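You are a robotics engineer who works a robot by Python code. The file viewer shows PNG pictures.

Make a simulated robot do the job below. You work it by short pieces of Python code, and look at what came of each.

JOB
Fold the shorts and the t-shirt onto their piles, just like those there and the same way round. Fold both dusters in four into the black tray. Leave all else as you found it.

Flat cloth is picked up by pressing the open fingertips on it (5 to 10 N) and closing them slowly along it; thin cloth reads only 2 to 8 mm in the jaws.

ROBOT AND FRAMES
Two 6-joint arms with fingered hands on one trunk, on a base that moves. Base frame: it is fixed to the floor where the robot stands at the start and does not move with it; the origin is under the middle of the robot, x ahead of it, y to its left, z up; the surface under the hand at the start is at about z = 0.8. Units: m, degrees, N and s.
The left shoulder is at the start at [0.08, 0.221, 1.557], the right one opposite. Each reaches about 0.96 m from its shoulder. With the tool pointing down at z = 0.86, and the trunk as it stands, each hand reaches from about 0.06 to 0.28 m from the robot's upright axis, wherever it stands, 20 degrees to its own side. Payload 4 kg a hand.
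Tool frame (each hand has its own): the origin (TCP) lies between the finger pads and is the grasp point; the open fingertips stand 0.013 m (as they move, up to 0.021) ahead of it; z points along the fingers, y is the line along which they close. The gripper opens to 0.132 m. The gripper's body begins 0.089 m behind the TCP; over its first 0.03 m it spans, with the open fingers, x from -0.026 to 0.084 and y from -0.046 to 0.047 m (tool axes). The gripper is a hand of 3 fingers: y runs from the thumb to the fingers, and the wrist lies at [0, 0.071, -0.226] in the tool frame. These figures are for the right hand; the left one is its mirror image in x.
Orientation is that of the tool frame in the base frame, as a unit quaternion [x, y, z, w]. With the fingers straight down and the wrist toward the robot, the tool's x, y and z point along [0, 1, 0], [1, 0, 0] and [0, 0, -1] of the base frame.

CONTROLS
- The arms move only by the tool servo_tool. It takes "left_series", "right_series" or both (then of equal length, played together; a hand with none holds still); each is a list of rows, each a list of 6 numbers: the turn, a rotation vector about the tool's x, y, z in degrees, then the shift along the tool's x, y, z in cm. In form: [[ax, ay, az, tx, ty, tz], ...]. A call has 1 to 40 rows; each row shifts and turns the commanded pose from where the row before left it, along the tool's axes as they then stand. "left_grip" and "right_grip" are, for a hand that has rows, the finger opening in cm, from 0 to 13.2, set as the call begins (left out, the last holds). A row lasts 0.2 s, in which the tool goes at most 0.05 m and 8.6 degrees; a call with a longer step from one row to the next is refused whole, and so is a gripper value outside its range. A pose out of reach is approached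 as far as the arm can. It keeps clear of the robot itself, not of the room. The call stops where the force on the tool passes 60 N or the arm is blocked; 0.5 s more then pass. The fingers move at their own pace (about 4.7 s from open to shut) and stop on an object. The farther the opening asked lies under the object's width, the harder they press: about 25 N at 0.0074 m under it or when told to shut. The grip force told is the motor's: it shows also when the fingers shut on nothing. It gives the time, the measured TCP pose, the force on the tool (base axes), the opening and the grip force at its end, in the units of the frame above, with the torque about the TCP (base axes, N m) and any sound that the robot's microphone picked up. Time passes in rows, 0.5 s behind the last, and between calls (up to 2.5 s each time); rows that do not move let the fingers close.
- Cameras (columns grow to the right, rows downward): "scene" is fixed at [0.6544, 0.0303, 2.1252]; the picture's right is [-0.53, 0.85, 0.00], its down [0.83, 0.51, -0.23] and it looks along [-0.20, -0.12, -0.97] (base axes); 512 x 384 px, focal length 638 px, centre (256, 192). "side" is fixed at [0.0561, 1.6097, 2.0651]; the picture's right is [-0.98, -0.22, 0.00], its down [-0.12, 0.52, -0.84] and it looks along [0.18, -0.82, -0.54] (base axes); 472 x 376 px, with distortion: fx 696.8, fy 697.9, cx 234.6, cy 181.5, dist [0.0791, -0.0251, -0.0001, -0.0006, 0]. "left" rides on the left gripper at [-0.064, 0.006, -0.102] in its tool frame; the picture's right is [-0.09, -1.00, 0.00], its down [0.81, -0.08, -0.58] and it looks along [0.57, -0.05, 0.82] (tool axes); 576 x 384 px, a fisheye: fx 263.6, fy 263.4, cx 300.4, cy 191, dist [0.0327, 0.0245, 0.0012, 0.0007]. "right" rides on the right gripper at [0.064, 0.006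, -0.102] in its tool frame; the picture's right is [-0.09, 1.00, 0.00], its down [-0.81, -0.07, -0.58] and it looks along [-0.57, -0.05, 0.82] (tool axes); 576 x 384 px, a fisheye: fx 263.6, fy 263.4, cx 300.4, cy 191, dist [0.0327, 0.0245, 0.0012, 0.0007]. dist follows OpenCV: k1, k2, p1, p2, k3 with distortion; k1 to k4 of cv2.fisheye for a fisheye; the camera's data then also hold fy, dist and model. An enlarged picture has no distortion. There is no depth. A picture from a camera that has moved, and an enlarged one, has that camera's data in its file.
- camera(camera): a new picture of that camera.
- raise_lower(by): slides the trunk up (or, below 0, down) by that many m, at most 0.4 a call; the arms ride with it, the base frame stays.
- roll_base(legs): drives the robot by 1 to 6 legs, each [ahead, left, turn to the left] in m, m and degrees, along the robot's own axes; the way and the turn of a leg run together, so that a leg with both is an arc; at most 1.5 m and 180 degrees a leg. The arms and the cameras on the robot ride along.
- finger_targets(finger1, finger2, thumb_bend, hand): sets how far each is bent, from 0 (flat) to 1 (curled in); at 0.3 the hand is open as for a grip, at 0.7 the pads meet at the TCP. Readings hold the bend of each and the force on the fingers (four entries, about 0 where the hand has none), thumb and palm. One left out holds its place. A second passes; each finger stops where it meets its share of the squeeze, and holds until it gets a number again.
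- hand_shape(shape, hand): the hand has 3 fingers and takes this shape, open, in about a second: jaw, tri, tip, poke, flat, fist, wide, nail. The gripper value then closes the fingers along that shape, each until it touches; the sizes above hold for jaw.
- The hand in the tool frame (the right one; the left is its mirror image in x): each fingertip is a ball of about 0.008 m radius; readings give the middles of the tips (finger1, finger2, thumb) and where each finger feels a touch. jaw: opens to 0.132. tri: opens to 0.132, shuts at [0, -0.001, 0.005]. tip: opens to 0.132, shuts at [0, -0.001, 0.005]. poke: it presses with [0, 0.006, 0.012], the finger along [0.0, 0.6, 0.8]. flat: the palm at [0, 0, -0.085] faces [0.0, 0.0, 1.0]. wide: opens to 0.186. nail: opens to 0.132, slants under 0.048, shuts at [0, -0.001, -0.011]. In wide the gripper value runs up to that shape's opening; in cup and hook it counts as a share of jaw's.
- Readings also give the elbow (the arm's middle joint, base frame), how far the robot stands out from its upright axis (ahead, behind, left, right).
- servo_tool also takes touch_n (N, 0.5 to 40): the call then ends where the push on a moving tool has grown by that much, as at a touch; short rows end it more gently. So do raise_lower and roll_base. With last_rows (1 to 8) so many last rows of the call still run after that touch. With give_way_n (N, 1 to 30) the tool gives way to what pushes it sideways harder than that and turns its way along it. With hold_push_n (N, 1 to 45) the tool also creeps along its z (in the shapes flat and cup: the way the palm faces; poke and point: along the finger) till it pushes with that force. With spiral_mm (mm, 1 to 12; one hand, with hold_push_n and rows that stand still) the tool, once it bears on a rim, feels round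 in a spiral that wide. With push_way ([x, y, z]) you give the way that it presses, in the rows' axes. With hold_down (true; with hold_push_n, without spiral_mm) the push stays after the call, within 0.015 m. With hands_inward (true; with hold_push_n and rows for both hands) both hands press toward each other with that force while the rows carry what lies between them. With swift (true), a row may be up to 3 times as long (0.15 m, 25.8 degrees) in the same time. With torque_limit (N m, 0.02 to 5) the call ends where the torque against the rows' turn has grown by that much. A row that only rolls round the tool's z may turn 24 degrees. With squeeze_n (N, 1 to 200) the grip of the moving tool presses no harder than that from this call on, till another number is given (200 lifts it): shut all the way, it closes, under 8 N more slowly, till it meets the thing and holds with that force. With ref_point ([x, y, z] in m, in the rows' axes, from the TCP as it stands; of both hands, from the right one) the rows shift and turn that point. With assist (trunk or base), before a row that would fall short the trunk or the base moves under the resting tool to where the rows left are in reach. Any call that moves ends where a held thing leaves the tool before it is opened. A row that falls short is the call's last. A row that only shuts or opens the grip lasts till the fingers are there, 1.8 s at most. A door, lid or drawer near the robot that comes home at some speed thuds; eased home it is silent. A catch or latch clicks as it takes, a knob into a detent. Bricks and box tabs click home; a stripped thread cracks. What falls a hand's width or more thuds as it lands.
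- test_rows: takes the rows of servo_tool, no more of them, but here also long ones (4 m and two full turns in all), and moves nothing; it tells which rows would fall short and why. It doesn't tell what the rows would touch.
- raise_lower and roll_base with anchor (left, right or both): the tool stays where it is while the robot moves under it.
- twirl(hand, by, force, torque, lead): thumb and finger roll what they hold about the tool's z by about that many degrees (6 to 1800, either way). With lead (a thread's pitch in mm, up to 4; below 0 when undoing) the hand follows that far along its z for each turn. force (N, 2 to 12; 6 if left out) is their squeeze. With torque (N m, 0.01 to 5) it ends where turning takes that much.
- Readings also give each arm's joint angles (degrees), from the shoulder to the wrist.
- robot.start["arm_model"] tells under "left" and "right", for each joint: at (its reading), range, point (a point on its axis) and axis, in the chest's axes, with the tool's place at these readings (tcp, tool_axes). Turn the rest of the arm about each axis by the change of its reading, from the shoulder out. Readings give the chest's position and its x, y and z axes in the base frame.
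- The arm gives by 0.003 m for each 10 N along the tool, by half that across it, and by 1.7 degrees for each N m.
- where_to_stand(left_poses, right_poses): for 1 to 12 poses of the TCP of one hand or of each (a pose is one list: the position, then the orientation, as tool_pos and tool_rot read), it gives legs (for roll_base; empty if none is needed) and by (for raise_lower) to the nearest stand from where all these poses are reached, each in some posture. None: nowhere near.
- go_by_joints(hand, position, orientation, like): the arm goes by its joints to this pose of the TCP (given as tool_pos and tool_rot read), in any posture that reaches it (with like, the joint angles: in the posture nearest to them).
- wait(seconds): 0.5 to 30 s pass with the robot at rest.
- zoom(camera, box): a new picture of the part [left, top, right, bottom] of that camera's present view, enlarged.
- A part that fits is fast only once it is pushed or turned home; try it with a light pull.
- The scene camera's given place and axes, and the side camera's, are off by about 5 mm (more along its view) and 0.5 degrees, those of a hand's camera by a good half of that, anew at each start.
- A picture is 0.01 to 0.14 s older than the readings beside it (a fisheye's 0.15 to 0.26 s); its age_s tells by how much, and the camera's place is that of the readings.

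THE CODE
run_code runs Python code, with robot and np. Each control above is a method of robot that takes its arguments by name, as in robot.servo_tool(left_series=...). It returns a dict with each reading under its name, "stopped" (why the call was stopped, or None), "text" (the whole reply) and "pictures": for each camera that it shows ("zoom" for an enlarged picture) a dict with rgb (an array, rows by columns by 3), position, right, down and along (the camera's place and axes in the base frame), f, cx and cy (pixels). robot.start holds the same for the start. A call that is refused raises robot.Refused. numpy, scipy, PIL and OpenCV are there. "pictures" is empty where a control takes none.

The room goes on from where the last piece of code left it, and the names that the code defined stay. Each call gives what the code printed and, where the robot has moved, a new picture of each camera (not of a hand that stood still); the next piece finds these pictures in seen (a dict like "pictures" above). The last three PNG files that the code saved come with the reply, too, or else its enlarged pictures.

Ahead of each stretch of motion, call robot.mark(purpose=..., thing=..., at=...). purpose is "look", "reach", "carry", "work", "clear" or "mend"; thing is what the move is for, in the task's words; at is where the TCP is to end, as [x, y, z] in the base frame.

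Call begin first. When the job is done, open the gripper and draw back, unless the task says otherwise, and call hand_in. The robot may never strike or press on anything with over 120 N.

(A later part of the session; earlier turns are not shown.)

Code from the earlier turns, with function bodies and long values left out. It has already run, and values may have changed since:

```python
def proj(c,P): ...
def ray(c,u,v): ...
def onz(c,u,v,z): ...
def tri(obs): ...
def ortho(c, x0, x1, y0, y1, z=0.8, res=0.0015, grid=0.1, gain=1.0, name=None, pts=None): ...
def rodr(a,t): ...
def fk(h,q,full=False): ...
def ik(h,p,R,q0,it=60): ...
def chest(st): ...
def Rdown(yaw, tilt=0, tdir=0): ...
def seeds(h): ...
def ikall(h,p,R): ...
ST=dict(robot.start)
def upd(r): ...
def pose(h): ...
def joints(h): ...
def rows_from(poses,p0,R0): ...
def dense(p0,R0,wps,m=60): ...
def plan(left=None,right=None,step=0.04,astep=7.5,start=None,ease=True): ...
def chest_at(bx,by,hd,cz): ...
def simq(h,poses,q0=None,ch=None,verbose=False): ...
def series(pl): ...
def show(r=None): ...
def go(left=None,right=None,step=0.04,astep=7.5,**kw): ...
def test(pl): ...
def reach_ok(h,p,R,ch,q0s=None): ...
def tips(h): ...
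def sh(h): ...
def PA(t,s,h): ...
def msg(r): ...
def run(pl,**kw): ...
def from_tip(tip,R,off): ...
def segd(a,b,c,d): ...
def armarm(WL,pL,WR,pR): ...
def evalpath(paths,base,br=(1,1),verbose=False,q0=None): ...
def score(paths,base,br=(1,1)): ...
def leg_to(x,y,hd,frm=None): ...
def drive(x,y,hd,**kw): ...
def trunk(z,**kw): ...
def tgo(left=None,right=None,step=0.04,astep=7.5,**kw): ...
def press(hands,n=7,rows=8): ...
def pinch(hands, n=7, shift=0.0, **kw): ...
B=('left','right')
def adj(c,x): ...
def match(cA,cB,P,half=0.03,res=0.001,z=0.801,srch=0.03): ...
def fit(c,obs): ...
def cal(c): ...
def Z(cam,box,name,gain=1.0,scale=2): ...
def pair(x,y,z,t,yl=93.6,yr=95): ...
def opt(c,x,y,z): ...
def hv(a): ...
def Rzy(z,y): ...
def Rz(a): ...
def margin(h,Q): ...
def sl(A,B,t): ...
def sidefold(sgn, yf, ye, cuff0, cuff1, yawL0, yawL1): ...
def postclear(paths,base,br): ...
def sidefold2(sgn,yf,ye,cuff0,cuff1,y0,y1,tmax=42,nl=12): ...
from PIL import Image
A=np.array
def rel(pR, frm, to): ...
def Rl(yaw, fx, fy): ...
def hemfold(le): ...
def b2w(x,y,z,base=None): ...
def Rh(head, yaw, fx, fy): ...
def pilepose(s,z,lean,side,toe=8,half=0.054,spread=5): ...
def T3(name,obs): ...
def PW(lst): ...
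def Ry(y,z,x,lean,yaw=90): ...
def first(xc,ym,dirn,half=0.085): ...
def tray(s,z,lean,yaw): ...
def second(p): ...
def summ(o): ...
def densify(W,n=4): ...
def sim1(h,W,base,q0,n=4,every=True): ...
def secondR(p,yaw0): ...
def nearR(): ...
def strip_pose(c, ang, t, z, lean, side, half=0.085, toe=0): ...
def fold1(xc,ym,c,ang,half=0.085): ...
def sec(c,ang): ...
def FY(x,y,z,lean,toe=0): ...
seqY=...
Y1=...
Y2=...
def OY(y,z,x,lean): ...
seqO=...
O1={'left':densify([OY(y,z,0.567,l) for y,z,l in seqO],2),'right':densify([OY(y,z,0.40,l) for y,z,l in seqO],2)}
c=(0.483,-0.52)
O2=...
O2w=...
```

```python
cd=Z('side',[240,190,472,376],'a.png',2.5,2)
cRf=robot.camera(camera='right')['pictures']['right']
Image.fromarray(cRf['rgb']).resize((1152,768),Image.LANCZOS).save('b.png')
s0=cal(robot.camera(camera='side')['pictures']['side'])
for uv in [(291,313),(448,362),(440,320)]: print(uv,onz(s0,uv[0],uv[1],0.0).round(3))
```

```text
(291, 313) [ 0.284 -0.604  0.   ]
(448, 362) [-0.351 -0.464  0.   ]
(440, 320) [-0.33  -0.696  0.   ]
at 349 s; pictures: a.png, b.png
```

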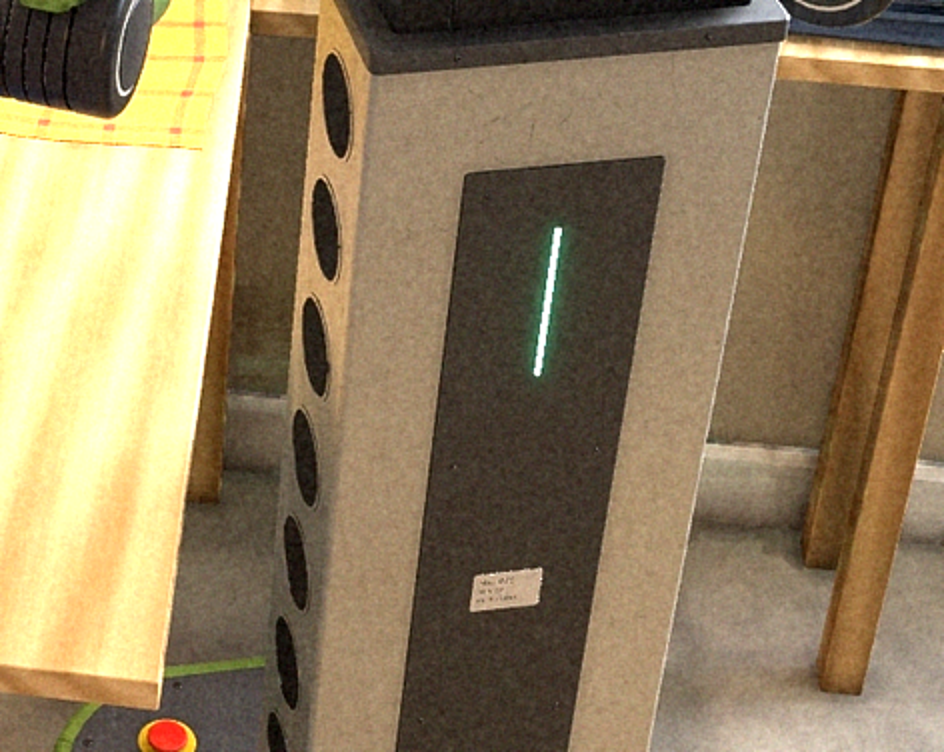

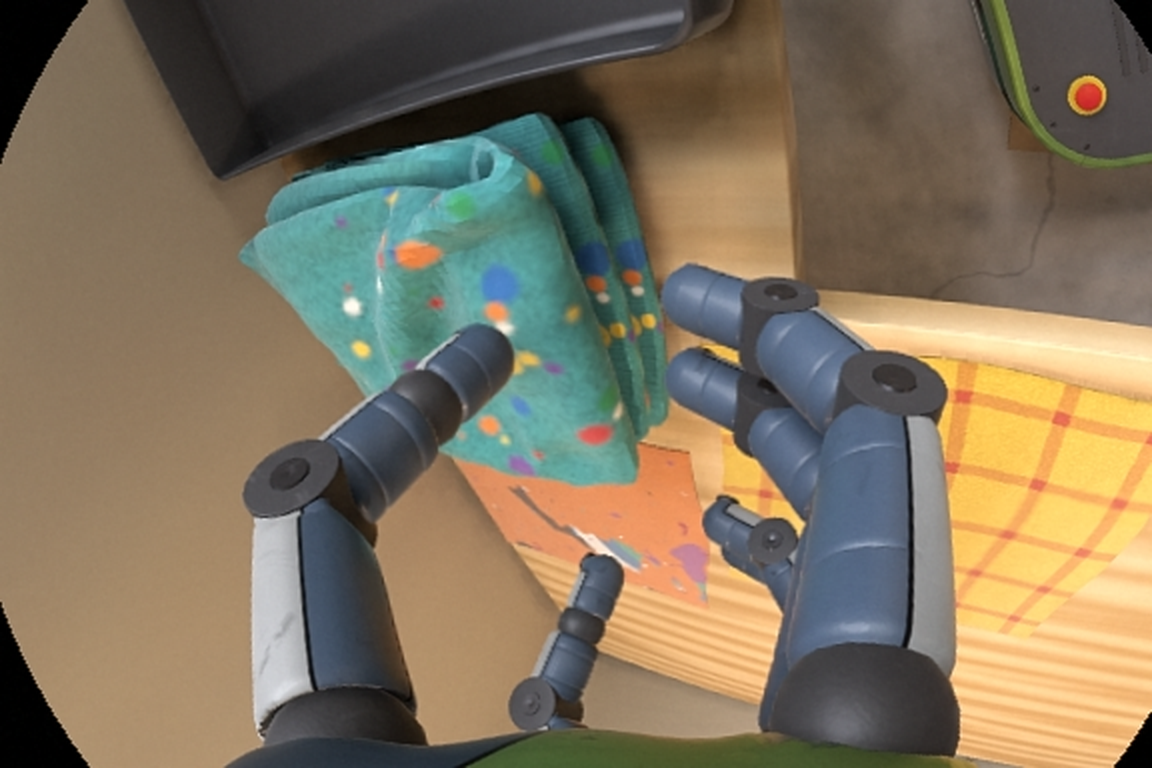

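```python
robot.mark(purpose='reach',thing='yellow duster',at=[0.383,-0.326,0.865])
r=drive(-0.04,-0.16,-9.0); print(ST['robot x, y, heading'],pose('left')[0],pose('right')[0],joints('left'),joints('right'),r['stopped'])
Lw=[(A([0.384,-0.156,0.868]),Rl(180,0,0))]; Rw=[(A([0.386,-0.324,0.868]),Rl(178,0,1))]
simq('left',Lw,verbose=True); simq('right',Rw,verbose=True)
r=tgo(left=Lw,right=Rw,left_grip=3.0,right_grip=3.0,step=0.025)
cL=Z('left',[60,0,520,340],'a.png',1.1,2)
cR=Z('right',[60,0,520,340],'b.png',1.0,2)
```

```text
[-0.0375, -0.1608, -8.2] [ 0.4211 -0.1752  0.9147] [ 0.3815 -0.2666  0.9143] [ -27.8  -21.4  116.9  -29.7  -32.5 -137.2] [-50.7 -13.5 110.8 -64.6 -74.8 -95.4] None
[ 0.384 -0.156  0.868] [ -32  -10  110  -26  -70 -137] 0.0 elb [0.05 0.07 1.07] wr [ 0.31 -0.16  1.09]
[ 0.386 -0.324  0.868] [ -19  -10  110   -9  -61 -165] 0.0001 elb [-0.02 -0.39  1.07] wr [ 0.32 -0.33  1.09]
MSG: left joints allow a turn about the tool's z of: [20.0, -70.0] | right joints allow a turn about the tool's z of: [90.0, 0.0]
at 355 s; pictures: scene, right, left, side, a.png, b.png
```

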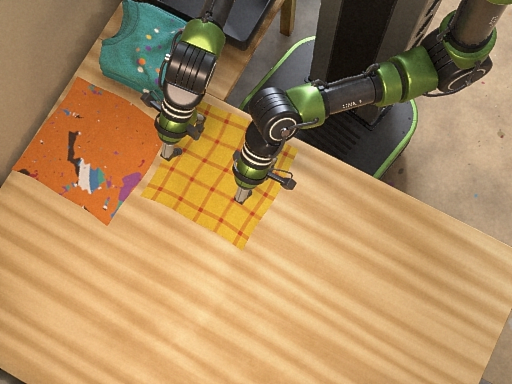

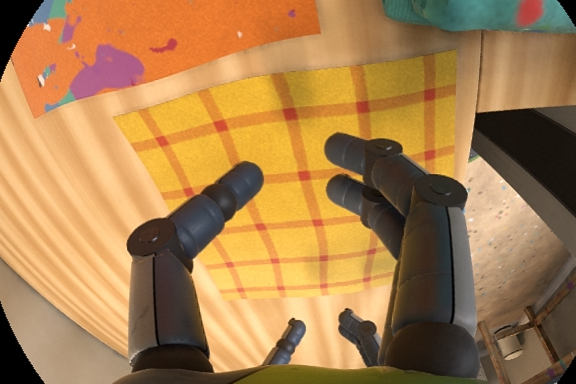

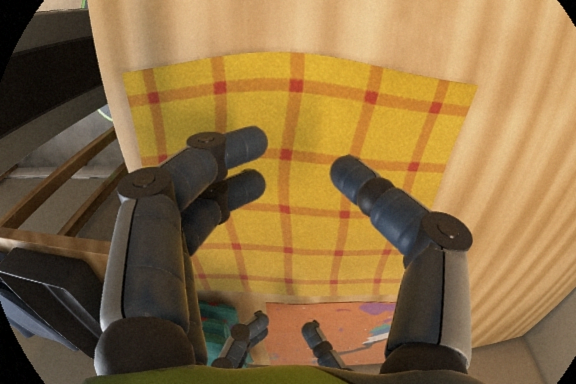

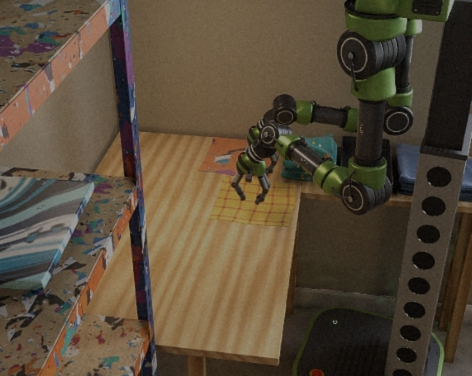

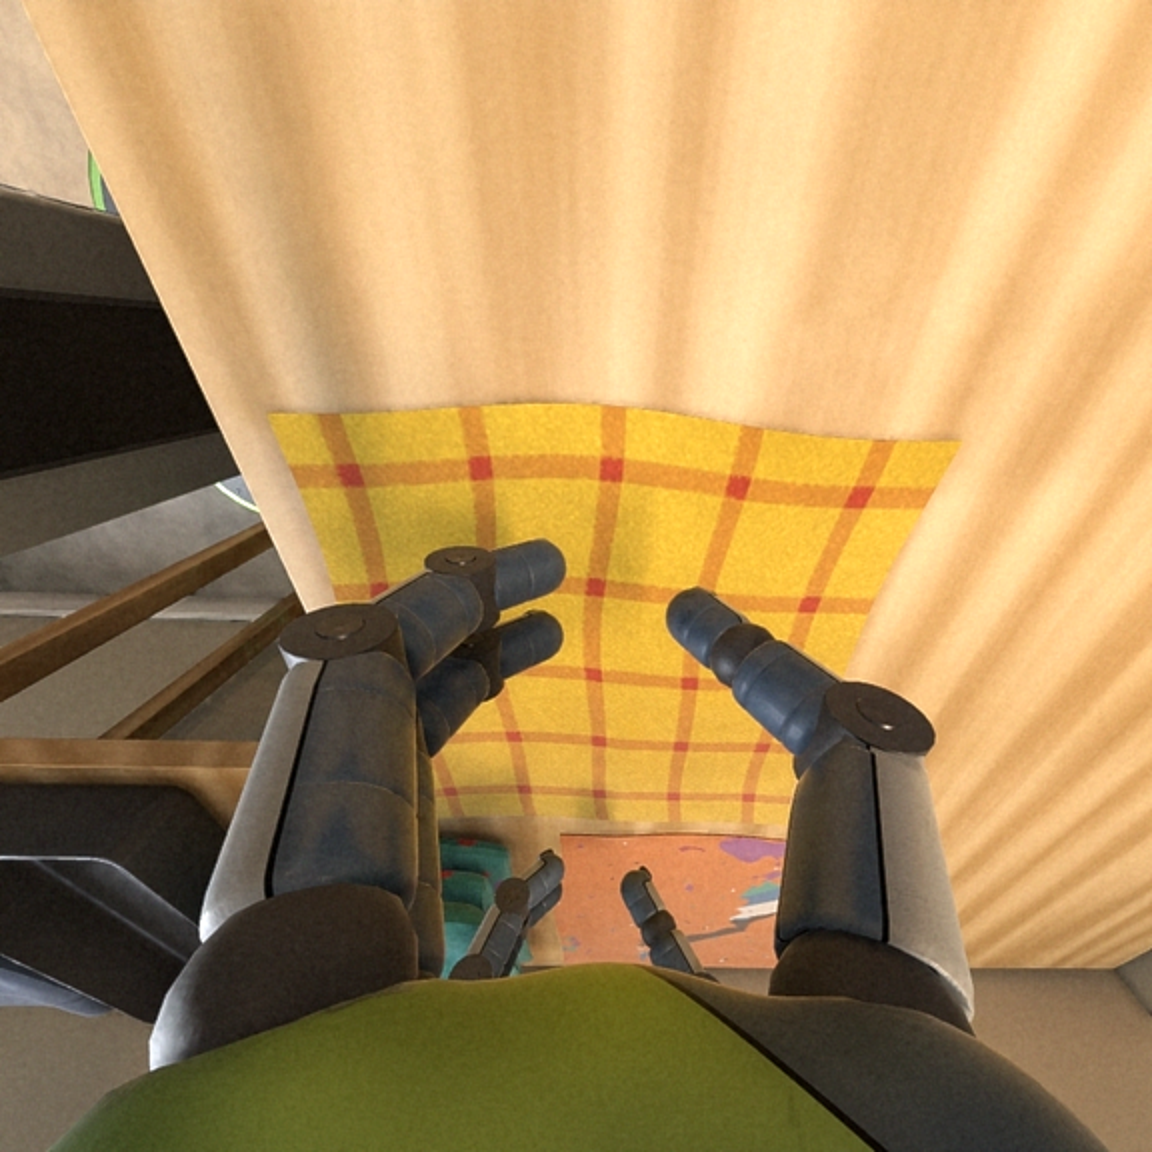

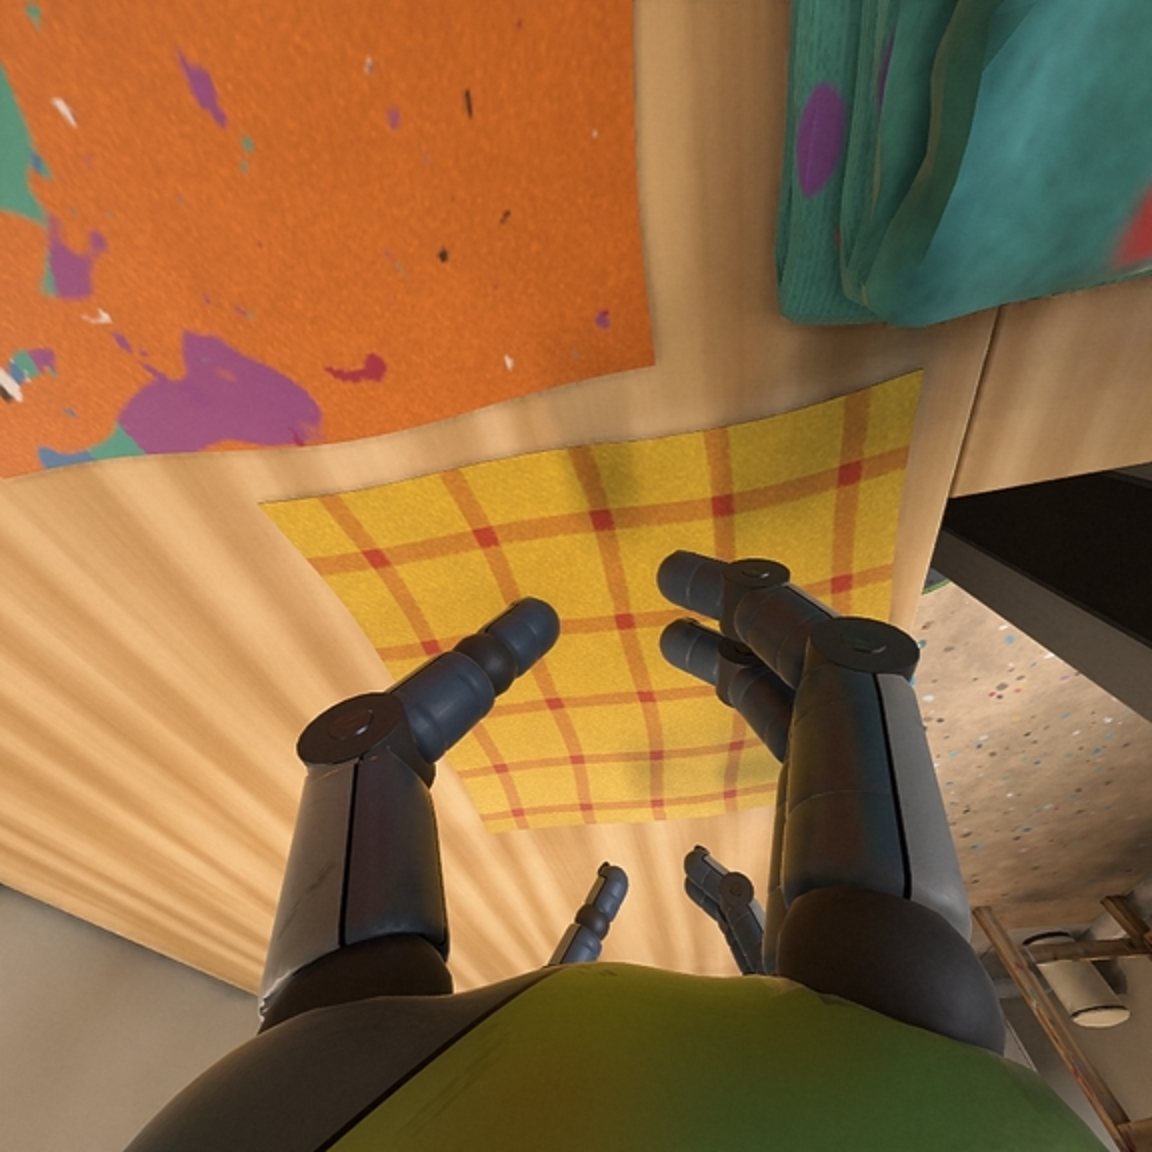

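```python
o=lambda c,u,v,z=0.8015: onz(c,u/2,v/2,z)
a,b=o(cL,268,412),o(cL,961,441); print('L',a.round(4),b.round(4),((a+b)/2).round(4),o(cL,611,469).round(4),o(cL,595,587).round(4), o(cL,298,490).round(4), o(cL,918,525).round(4))
a,b=o(cR,922,369),o(cR,259,502); print('R',a.round(4),b.round(4),((a+b)/2).round(4),o(cR,602,519).round(4),o(cR,626,621).round(4), o(cR,903,480).round(4), o(cR,330,590).round(4))
print(tips('left'),tips('right'))
```

```text
L [ 0.2577 -0.1197  0.8015] [ 0.5057 -0.1068  0.8015] [ 0.3817 -0.1132  0.8015] [ 0.3794 -0.1278  0.8015] [ 0.3762 -0.1779  0.8015] [ 0.2589 -0.1463  0.8015] [ 0.5056 -0.1381  0.8015]
R [ 0.279  -0.3696  0.8015] [ 0.5258 -0.3571  0.8015] [ 0.4024 -0.3634  0.8015] [ 0.3923 -0.333   0.8015] [ 0.3884 -0.283   0.8015] [ 0.2756 -0.3333  0.8015] [ 0.5189 -0.3165  0.8015]
[array([ 0.36093517, -0.14373357,  0.8637    ]), array([ 0.36146671, -0.16793517,  0.8627    ]), array([ 0.40880019, -0.15616902,  0.8642    ])] [array([ 0.36301465, -0.33589777,  0.86264638]), array([ 0.36394931, -0.31123152,  0.86367226]), array([ 0.41051643, -0.32464437,  0.86480331])]
at 355 s; pictures: none, as the robot has not moved
```

```python
robot.mark(purpose='reach',thing='yellow duster',at=[0.391,-0.324,0.814])
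r=tgo(left=[(A([0.382,-0.156,0.825]),Rl(183,0,0))],right=[(A([0.391,-0.324,0.825]),Rl(180,0,1))],step=0.018)
r=press(B,7); print(pose('left')[0],pose('right')[0],ST['left_contact_force'],ST['right_contact_force'])
r=pinch(B,7,shift=0.0); print(pose('left')[0],pose('right')[0],ST['left_gripper_width'],ST['right_gripper_width'],ST['left_grasp_force'],ST['right_grasp_force'])
robot.mark(purpose='work',thing='yellow duster',at=[0.391,-0.324,0.865])
pl_,pr_=pose('left')[0],pose('right')[0]
r=tgo(left=[(pl_+A([0,0,0.05]),Rl(183,2,0))],right=[(pr_+A([0,0,0.05]),Rl(179,2,1))],step=0.012)
cL=Z('left',[100,0,480,300],'a.png',1.1,2)
cR=Z('right',[100,0,480,300],'b.png',1.0,2)
cd=Z('side',[190,160,310,250],'c.png',2.0,2)
```

```text
MSG: left joints allow a turn about the tool's z of: [30.0, -80.0] | right joints allow a turn about the tool's z of: [110.0, 0.0]
[ 0.3826 -0.1558  0.8154] [ 0.3909 -0.3238  0.8154] [0.2, 1.2, 7.2] [-1.1, -0.8, 8.1]
[ 0.3825 -0.1567  0.8147] [ 0.3918 -0.3233  0.8148] 0.0 0.0 25.2 24.8
MSG: left joints allow a turn about the tool's z of: [30.0, -70.0] | right joints allow a turn about the tool's z of: [100.0, 0.0]
at 365 s; pictures: scene, right, left, side, a.png, b.png, c.png
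```

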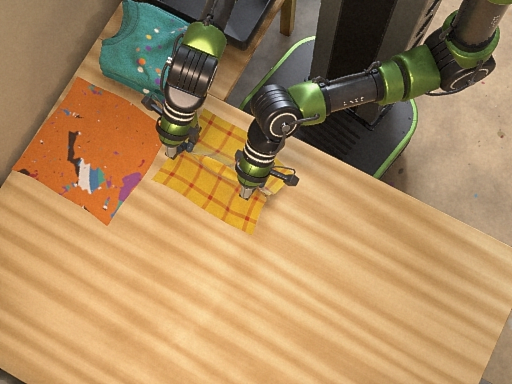

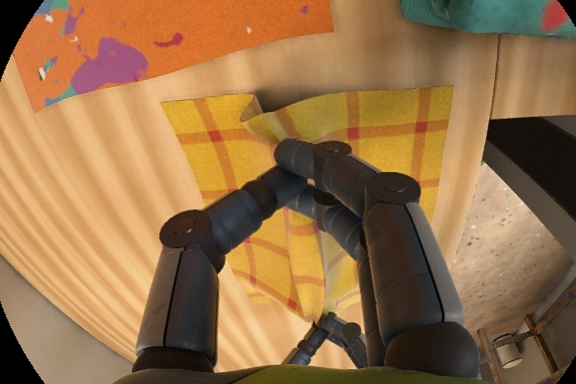

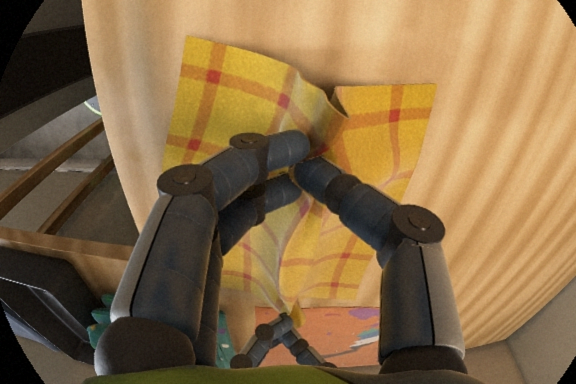

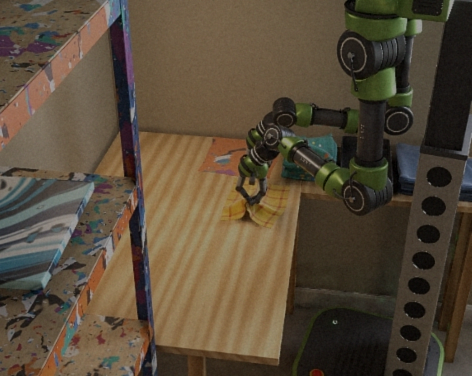

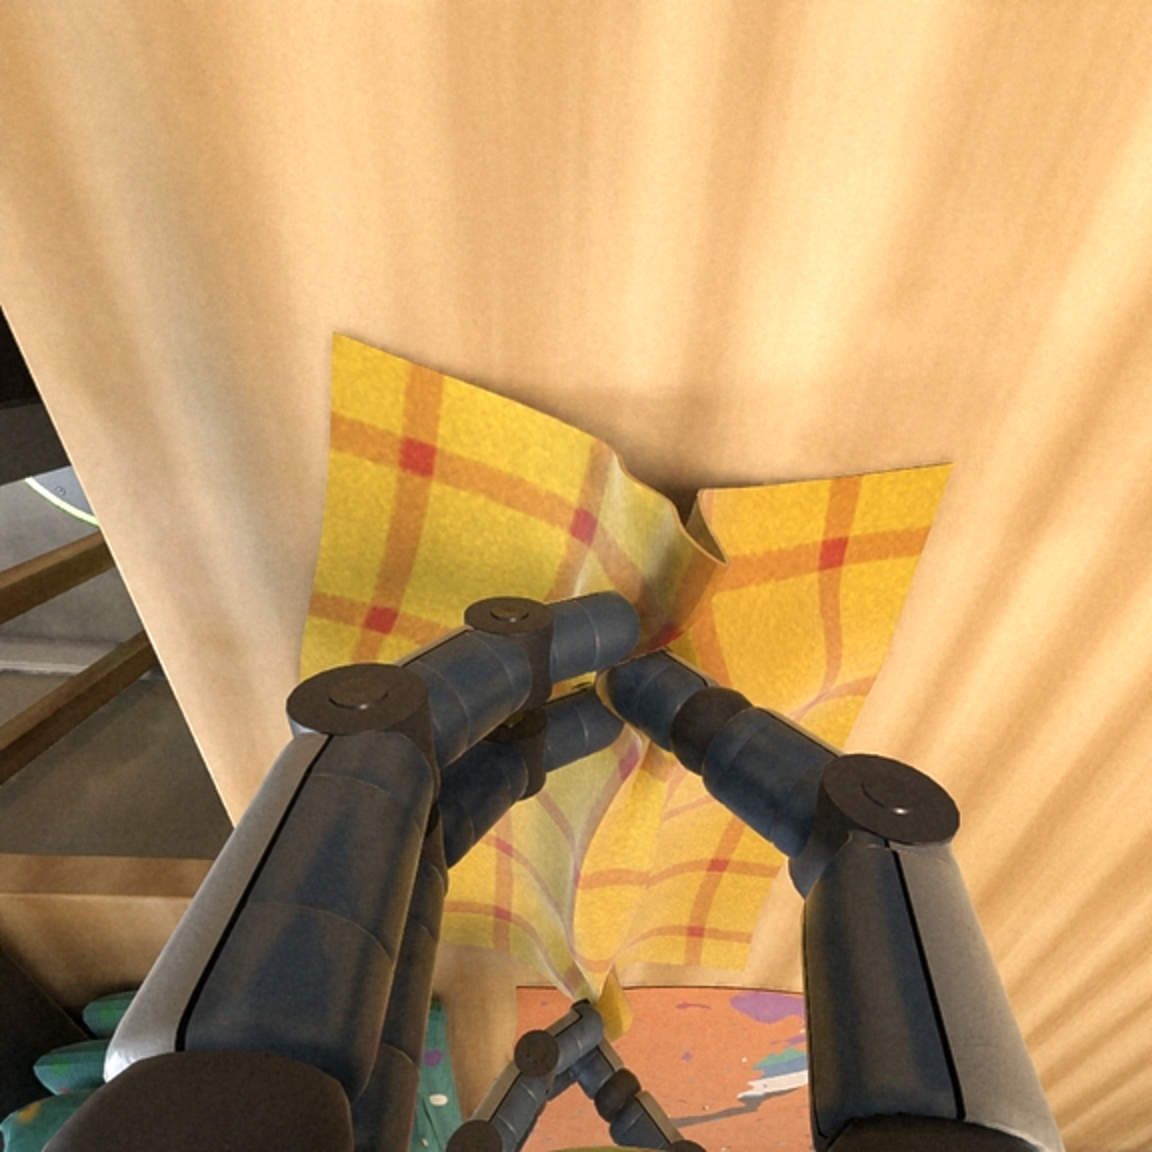

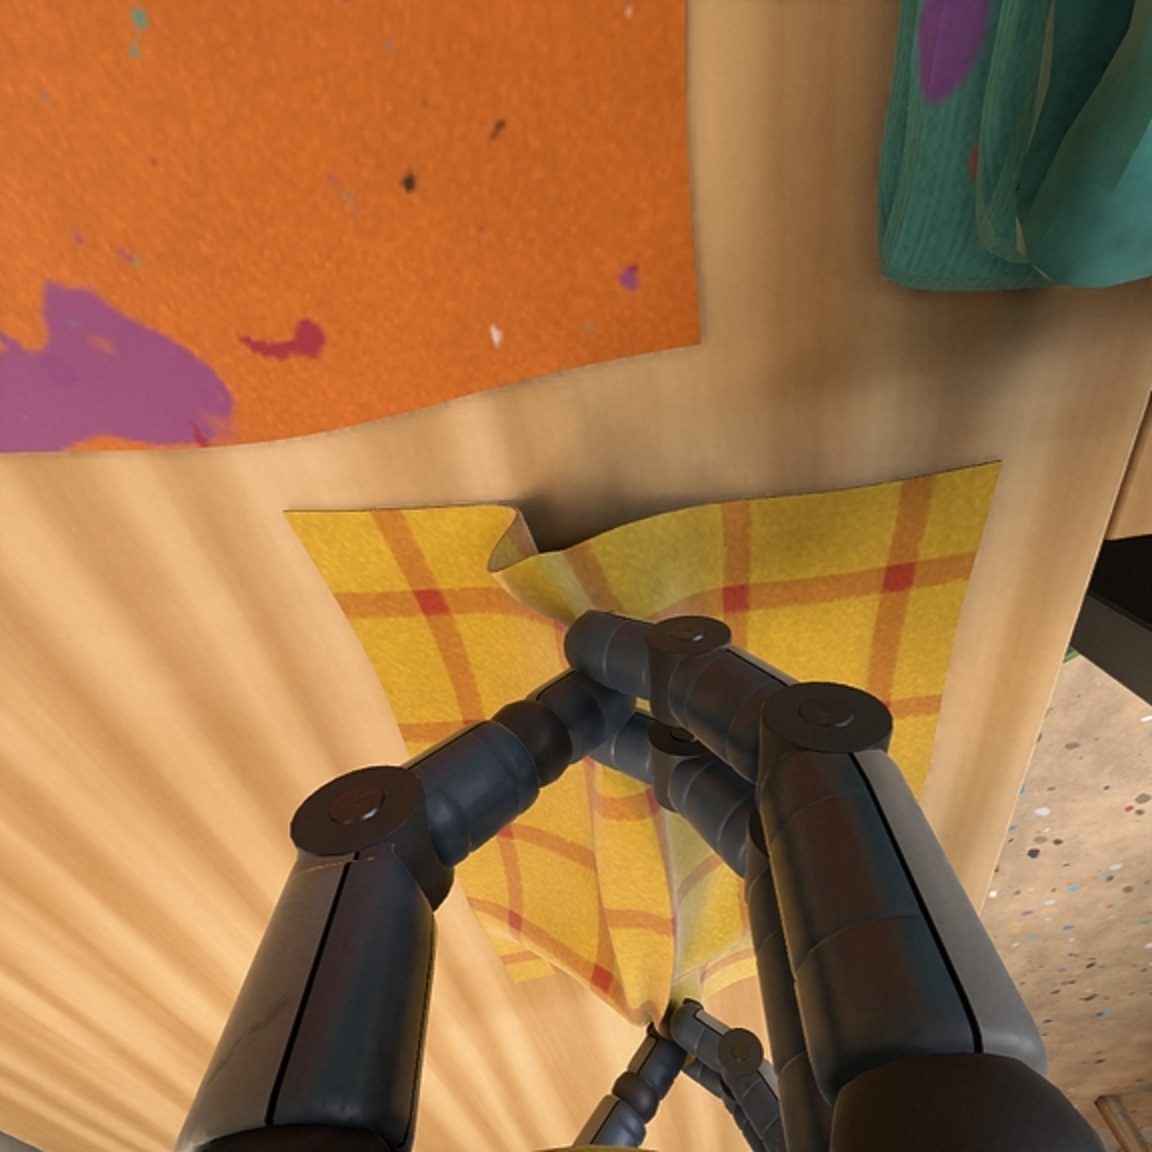

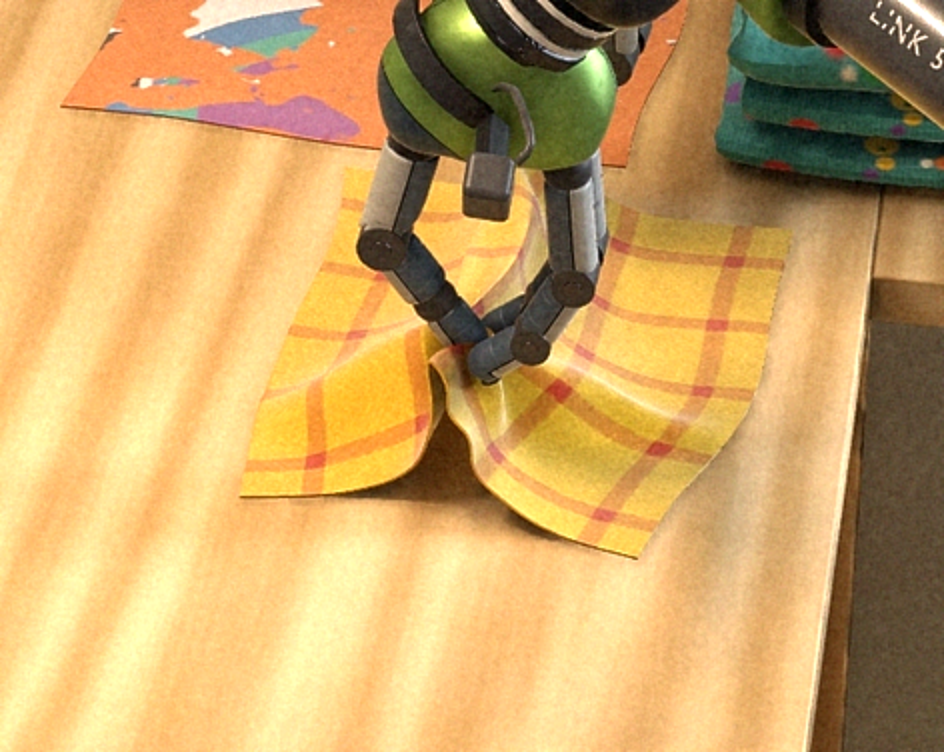

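```python
robot.mark(purpose='work',thing='yellow duster',at=[0.485,-0.311,0.965])
Lw=[(A([0.39,-0.154,0.945]),Rl(182,5,0)),(A([0.48,-0.139,0.965]),Rl(180,12,0))]
Rw=[(A([0.397,-0.323,0.945]),Rl(177,5,1)),(A([0.48,-0.309,0.965]),Rl(176,12,1))]
r=tgo(left=Lw,right=Rw,step=0.018)
print(joints('left'),joints('right'),ST['left_contact_force'],ST['right_contact_force'])
cL=Z('left',[100,0,480,300],'a.png',1.1,2)
cR=Z('right',[100,0,480,300],'b.png',1.0,2)
cd=Z('side',[170,130,290,230],'c.png',2.0,2)
```

```text
MSG: left joints allow a turn about the tool's z of: [20.0, -80.0] | right joints allow a turn about the tool's z of: [90.0, 0.0]
[ -22.5   -4.3  117.4  -25.3  -67.3 -149.4] [ -23.3   -0.4  113.6  -16.1  -63.2 -159.6] [-0.6, -0.4, -0.6] [0.2, 0.9, -0.3]
at 369 s; pictures: scene, right, left, side, a.png, b.png, c.png
```

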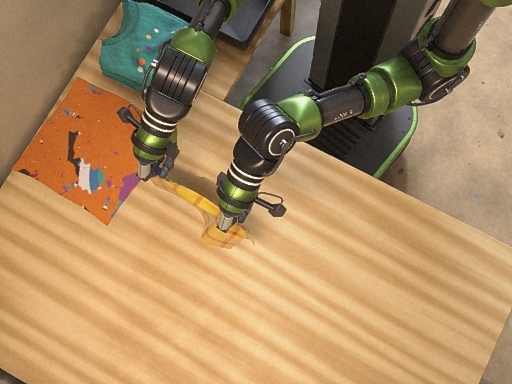

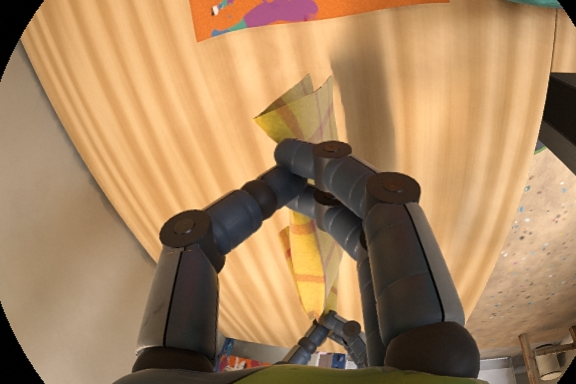

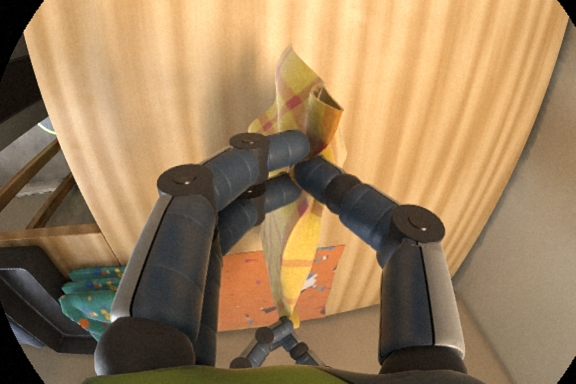

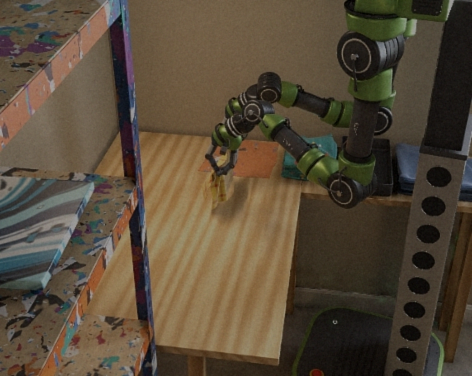

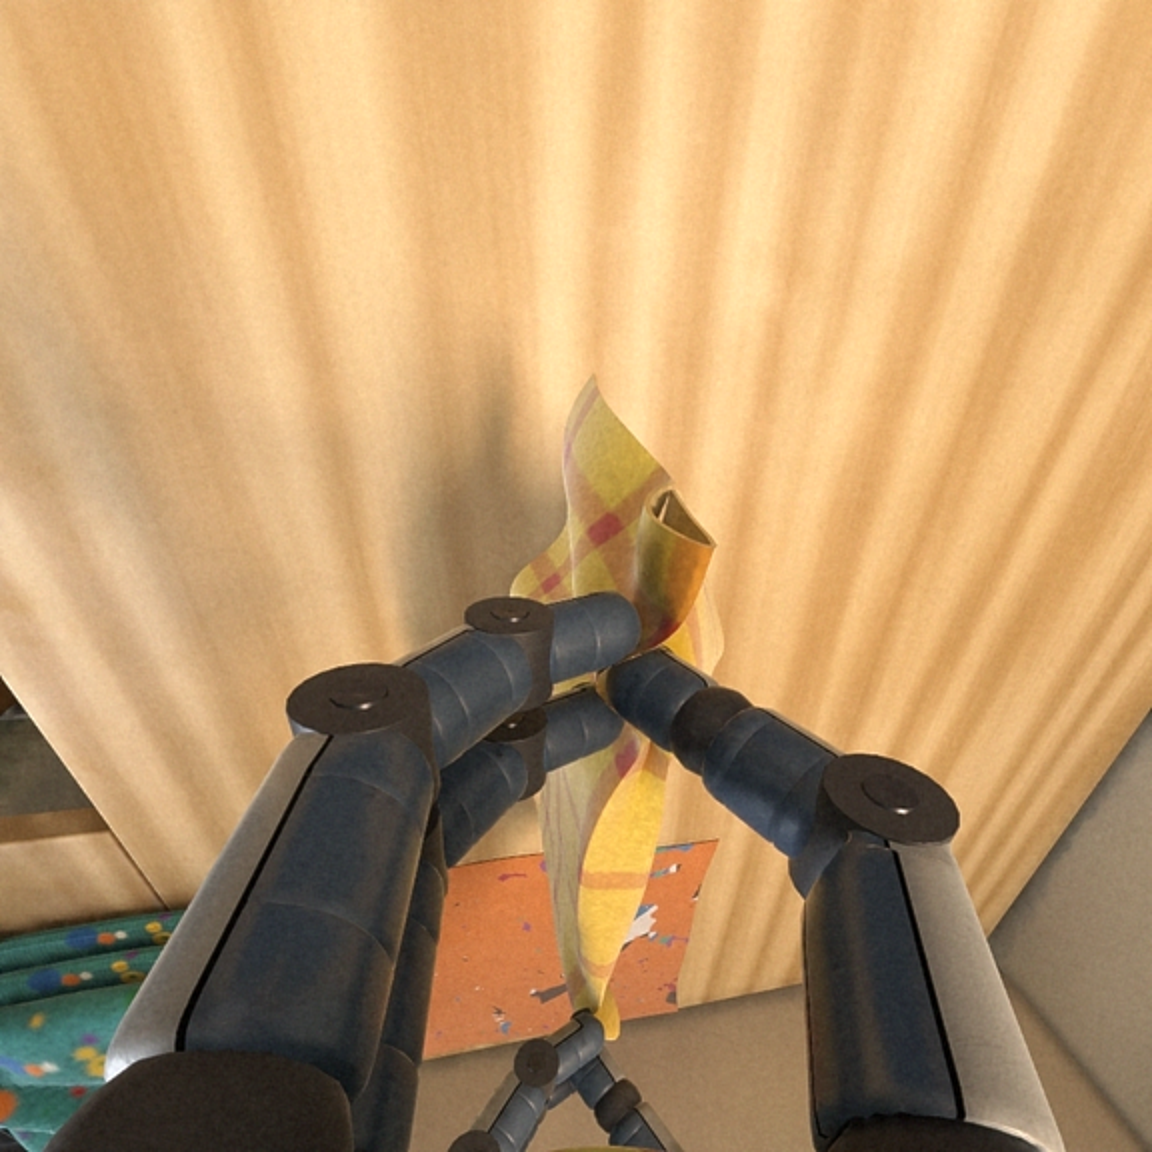

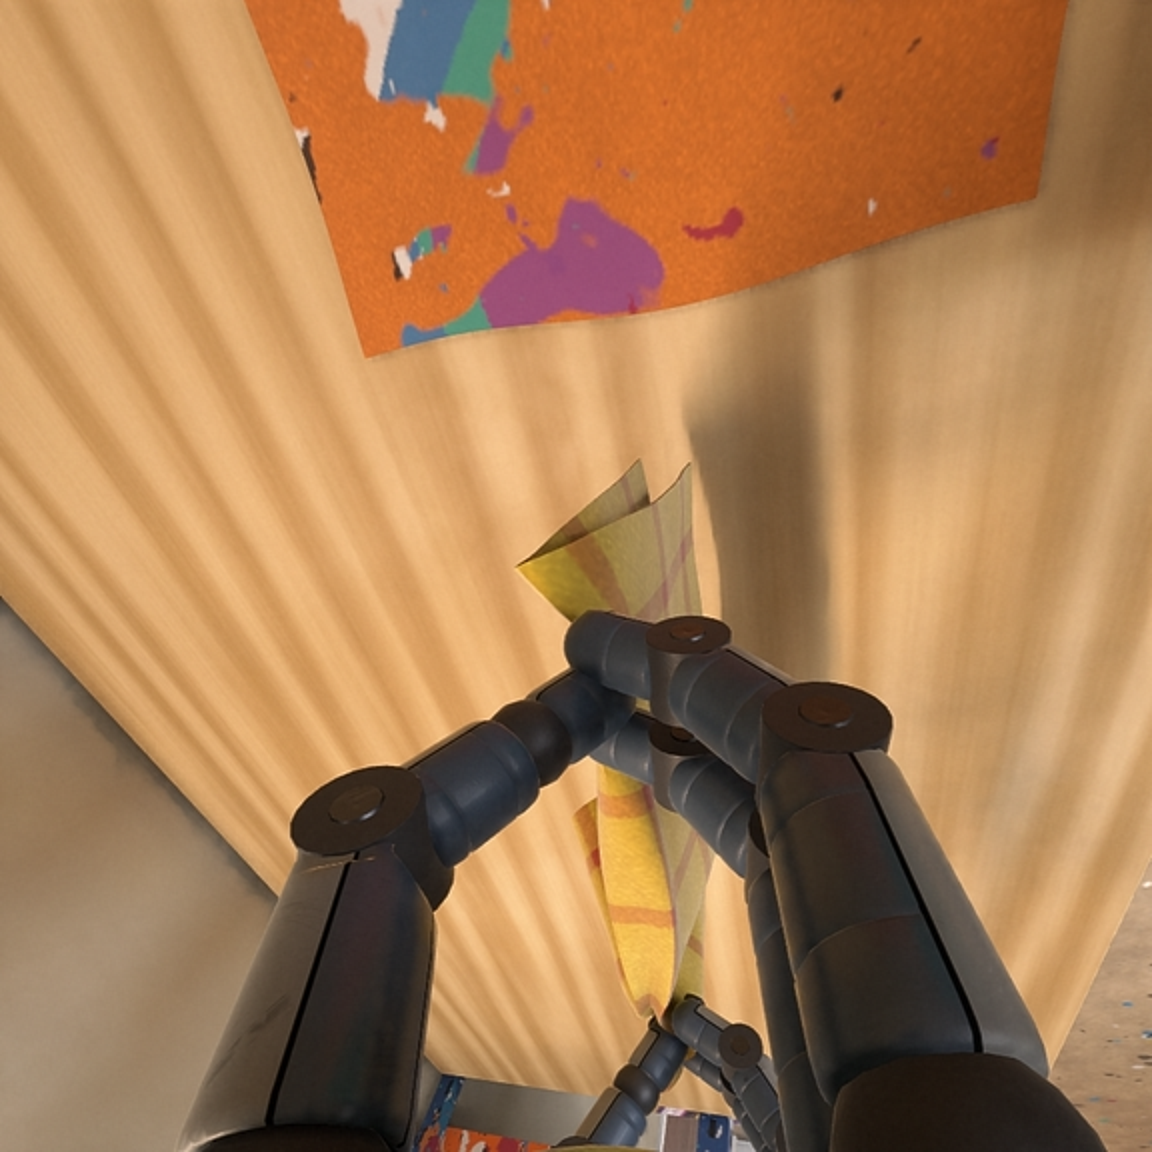

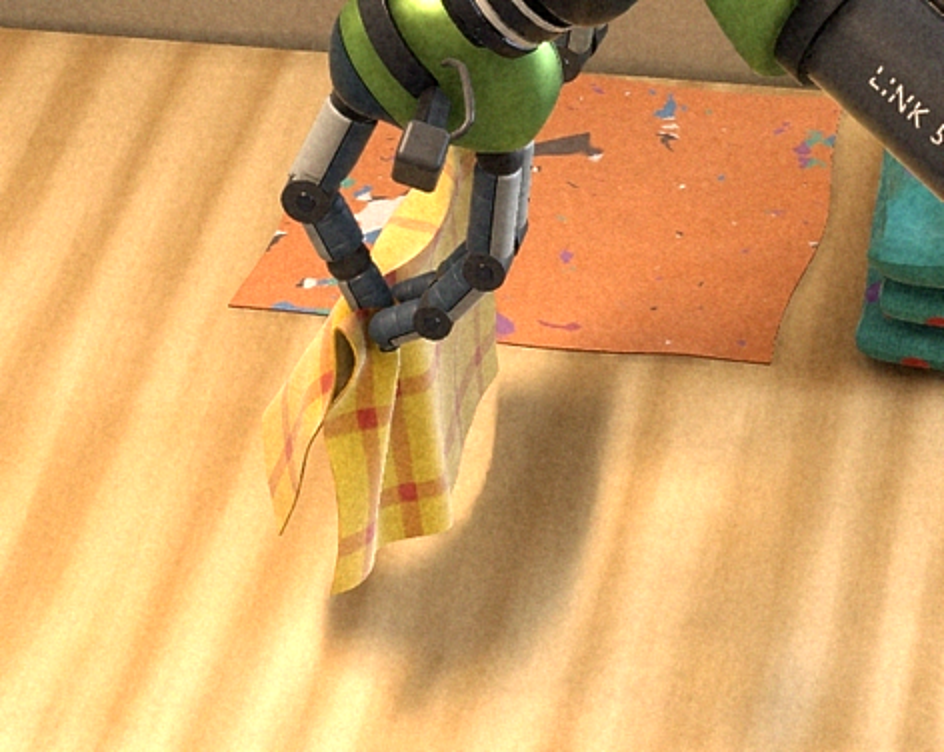

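```python
seq=[(0.478,0.93,15),(0.455,0.902,21),(0.42,0.866,29),(0.385,0.84,36),(0.352,0.826,40)]
Lw=[(A([x,-0.139,z]),Rl(180,l,0)) for x,z,l in seq]
Rw=[(A([x,-0.309,z]),Rl(176,l,1)) for x,z,l in seq]
robot.mark(purpose='work',thing='yellow duster',at=[0.352,-0.309,0.826])
simq('right',Rw,verbose=True)
r=tgo(left=Lw,right=Rw,step=0.014,astep=5)
print(joints('left'),joints('right'),ST['left_contact_force'],ST['right_contact_force'])
cs=Z('scene',[120,90,320,240],'a.png',1.0,2)
ortho(cs,0.24,0.54,-0.40,-0.06,z=0.803,res=0.0004,grid=0.05,gain=1.0,name='a.png')
cd=Z('side',[190,160,310,250],'c.png',2.0,2)
```

```text
[ 0.478 -0.309  0.93 ] [ -21   -4  110  -16  -53 -158] 0.0 elb [ 0.02 -0.39  1.07] wr [ 0.35 -0.31  1.13]
[ 0.455 -0.309  0.902] [ -23  -11  110  -24  -42 -150] 0.0002 elb [-0.02 -0.4   1.07] wr [ 0.31 -0.31  1.09]
[ 0.42  -0.309  0.866] [ -27  -19  107  -47  -28 -125] 0.0 elb [-0.07 -0.42  1.08] wr [ 0.25 -0.31  1.03]
[ 0.385 -0.309  0.84 ] [-32 -25 102 -83 -27 -87] 0.0002 elb [-0.1  -0.44  1.09] wr [ 0.2  -0.31  0.98]
[ 0.352 -0.309  0.826] [ -38  -28  100 -100  -34  -67] 0.0 elb [-0.12 -0.46  1.1 ] wr [ 0.15 -0.3   0.95]
MSG: left joints allow a turn about the tool's z of: [50.0, -280.0] | right joints allow a turn about the tool's z of: [310.0, -20.0]
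[-56.9 -24.6  97.1 -87.7 -63.2 -74.4] [-41.7 -27.5  99.1 -97.7 -36.6 -69. ] [1.5, -0.9, -0.5] [0.7, 0.5, -0.6]
at 372 s; pictures: scene, right, left, side, a.png, c.png
```

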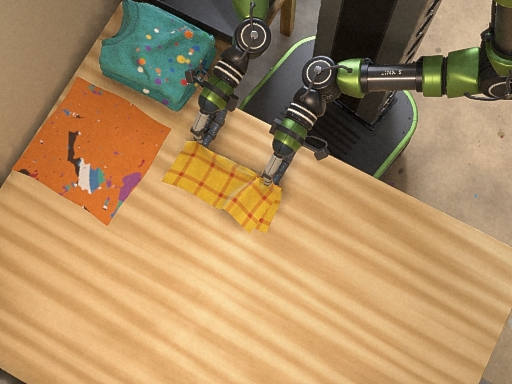

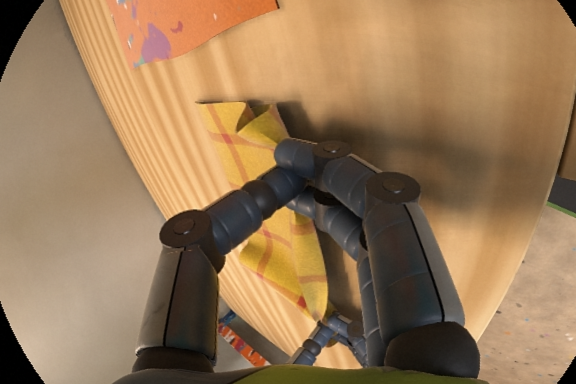

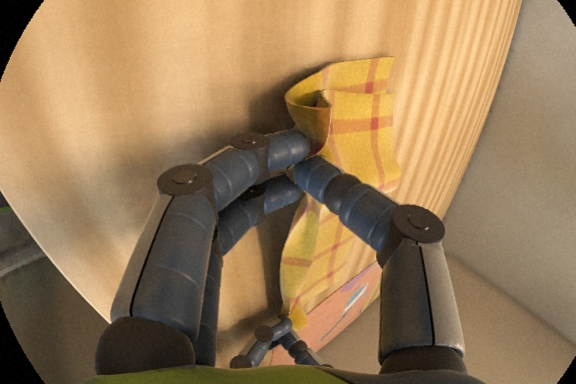

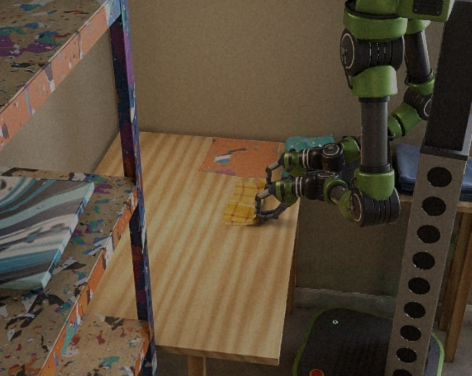

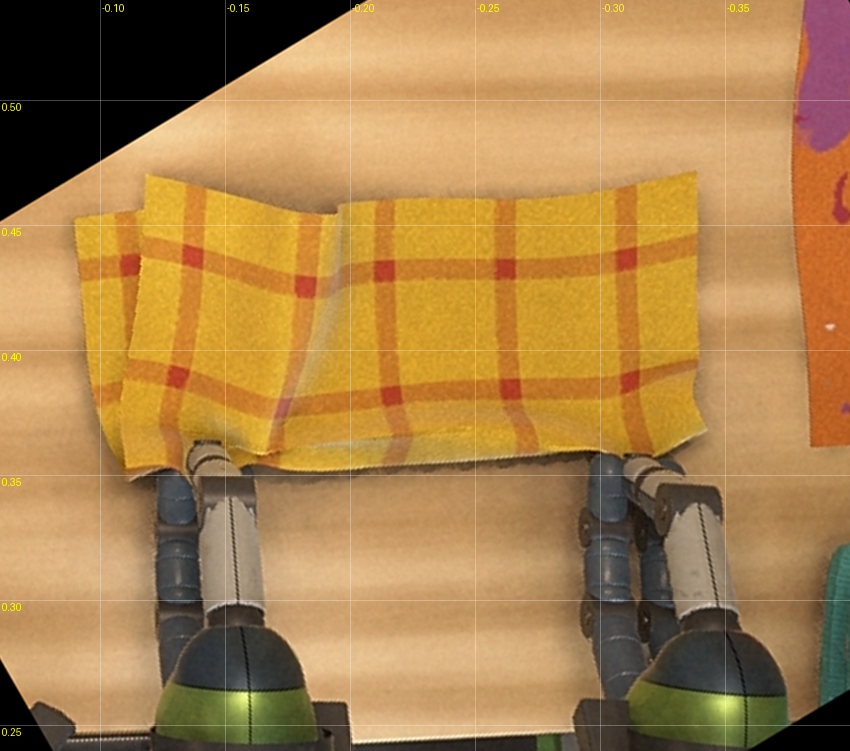

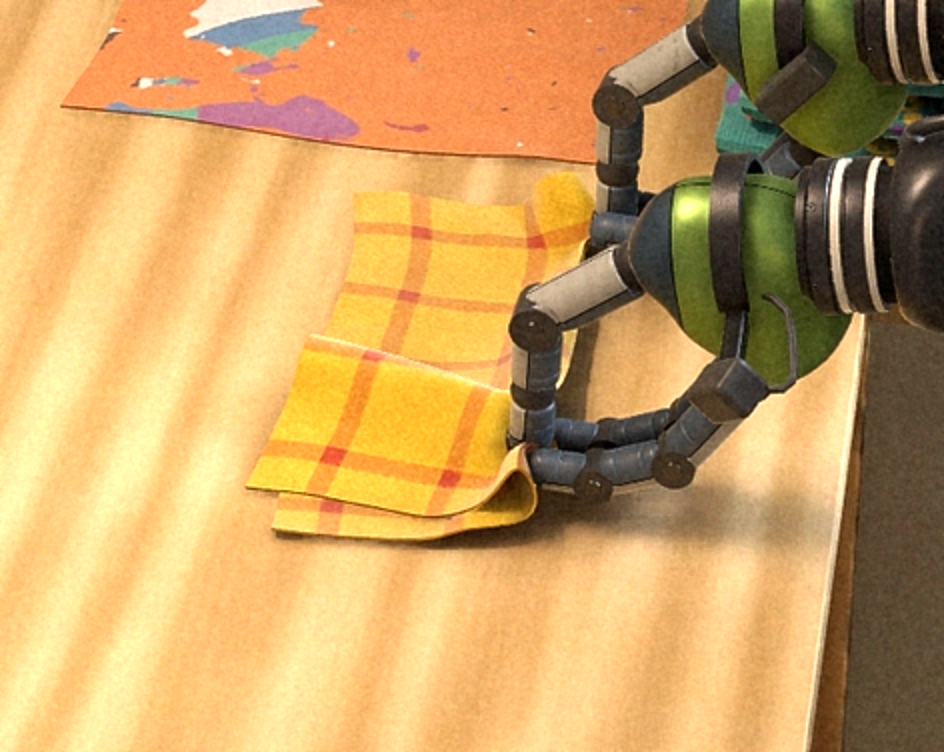

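```python
def both(seq,yl=-0.139,yr=-0.309):
    return dict(left=[(A([x,yl,z]),Rl(180,l,0)) for x,z,l in seq],right=[(A([x,yr,z]),Rl(176,l,1)) for x,z,l in seq])
r=tgo(**both([(0.340,0.824,35)]),step=0.008,astep=4)
robot.mark(purpose='clear',thing='yellow duster',at=[0.325,-0.309,0.865])
r=robot.servo_tool(left_series=[[0]*6]*4,right_series=[[0]*6]*4,left_grip=1.8,right_grip=1.8); upd(r); msg(r)
print(ST['left_contact_force'],ST['right_contact_force'])
r=tgo(**both([(0.318,0.823,22),(0.325,0.868,12)]),step=0.014,astep=5)
cs=Z('scene',[120,90,320,240],'a.png',1.0,2)
ortho(cs,0.24,0.54,-0.40,-0.06,z=0.803,res=0.0004,grid=0.05,gain=1.0,name='a.png')
cd=Z('side',[190,160,310,250],'c.png',2.0,2)
```

```text
MSG: left joints allow a turn about the tool's z of: [50.0, -280.0] | right joints allow a turn about the tool's z of: [360.0, -160.0]
MSG: left joints allow a turn about the tool's z of: [50.0, -280.0] | right joints allow a turn about the tool's z of: [360.0, -160.0]
[1.1, 0.2, -0.8] [0.6, -0.4, -1.0]
MSG: left joints allow a turn about the tool's z of: [30.0, -70.0] | right joints allow a turn about the tool's z of: [100.0, -10.0]
at 377 s; pictures: scene, right, left, side, a.png, c.png
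```

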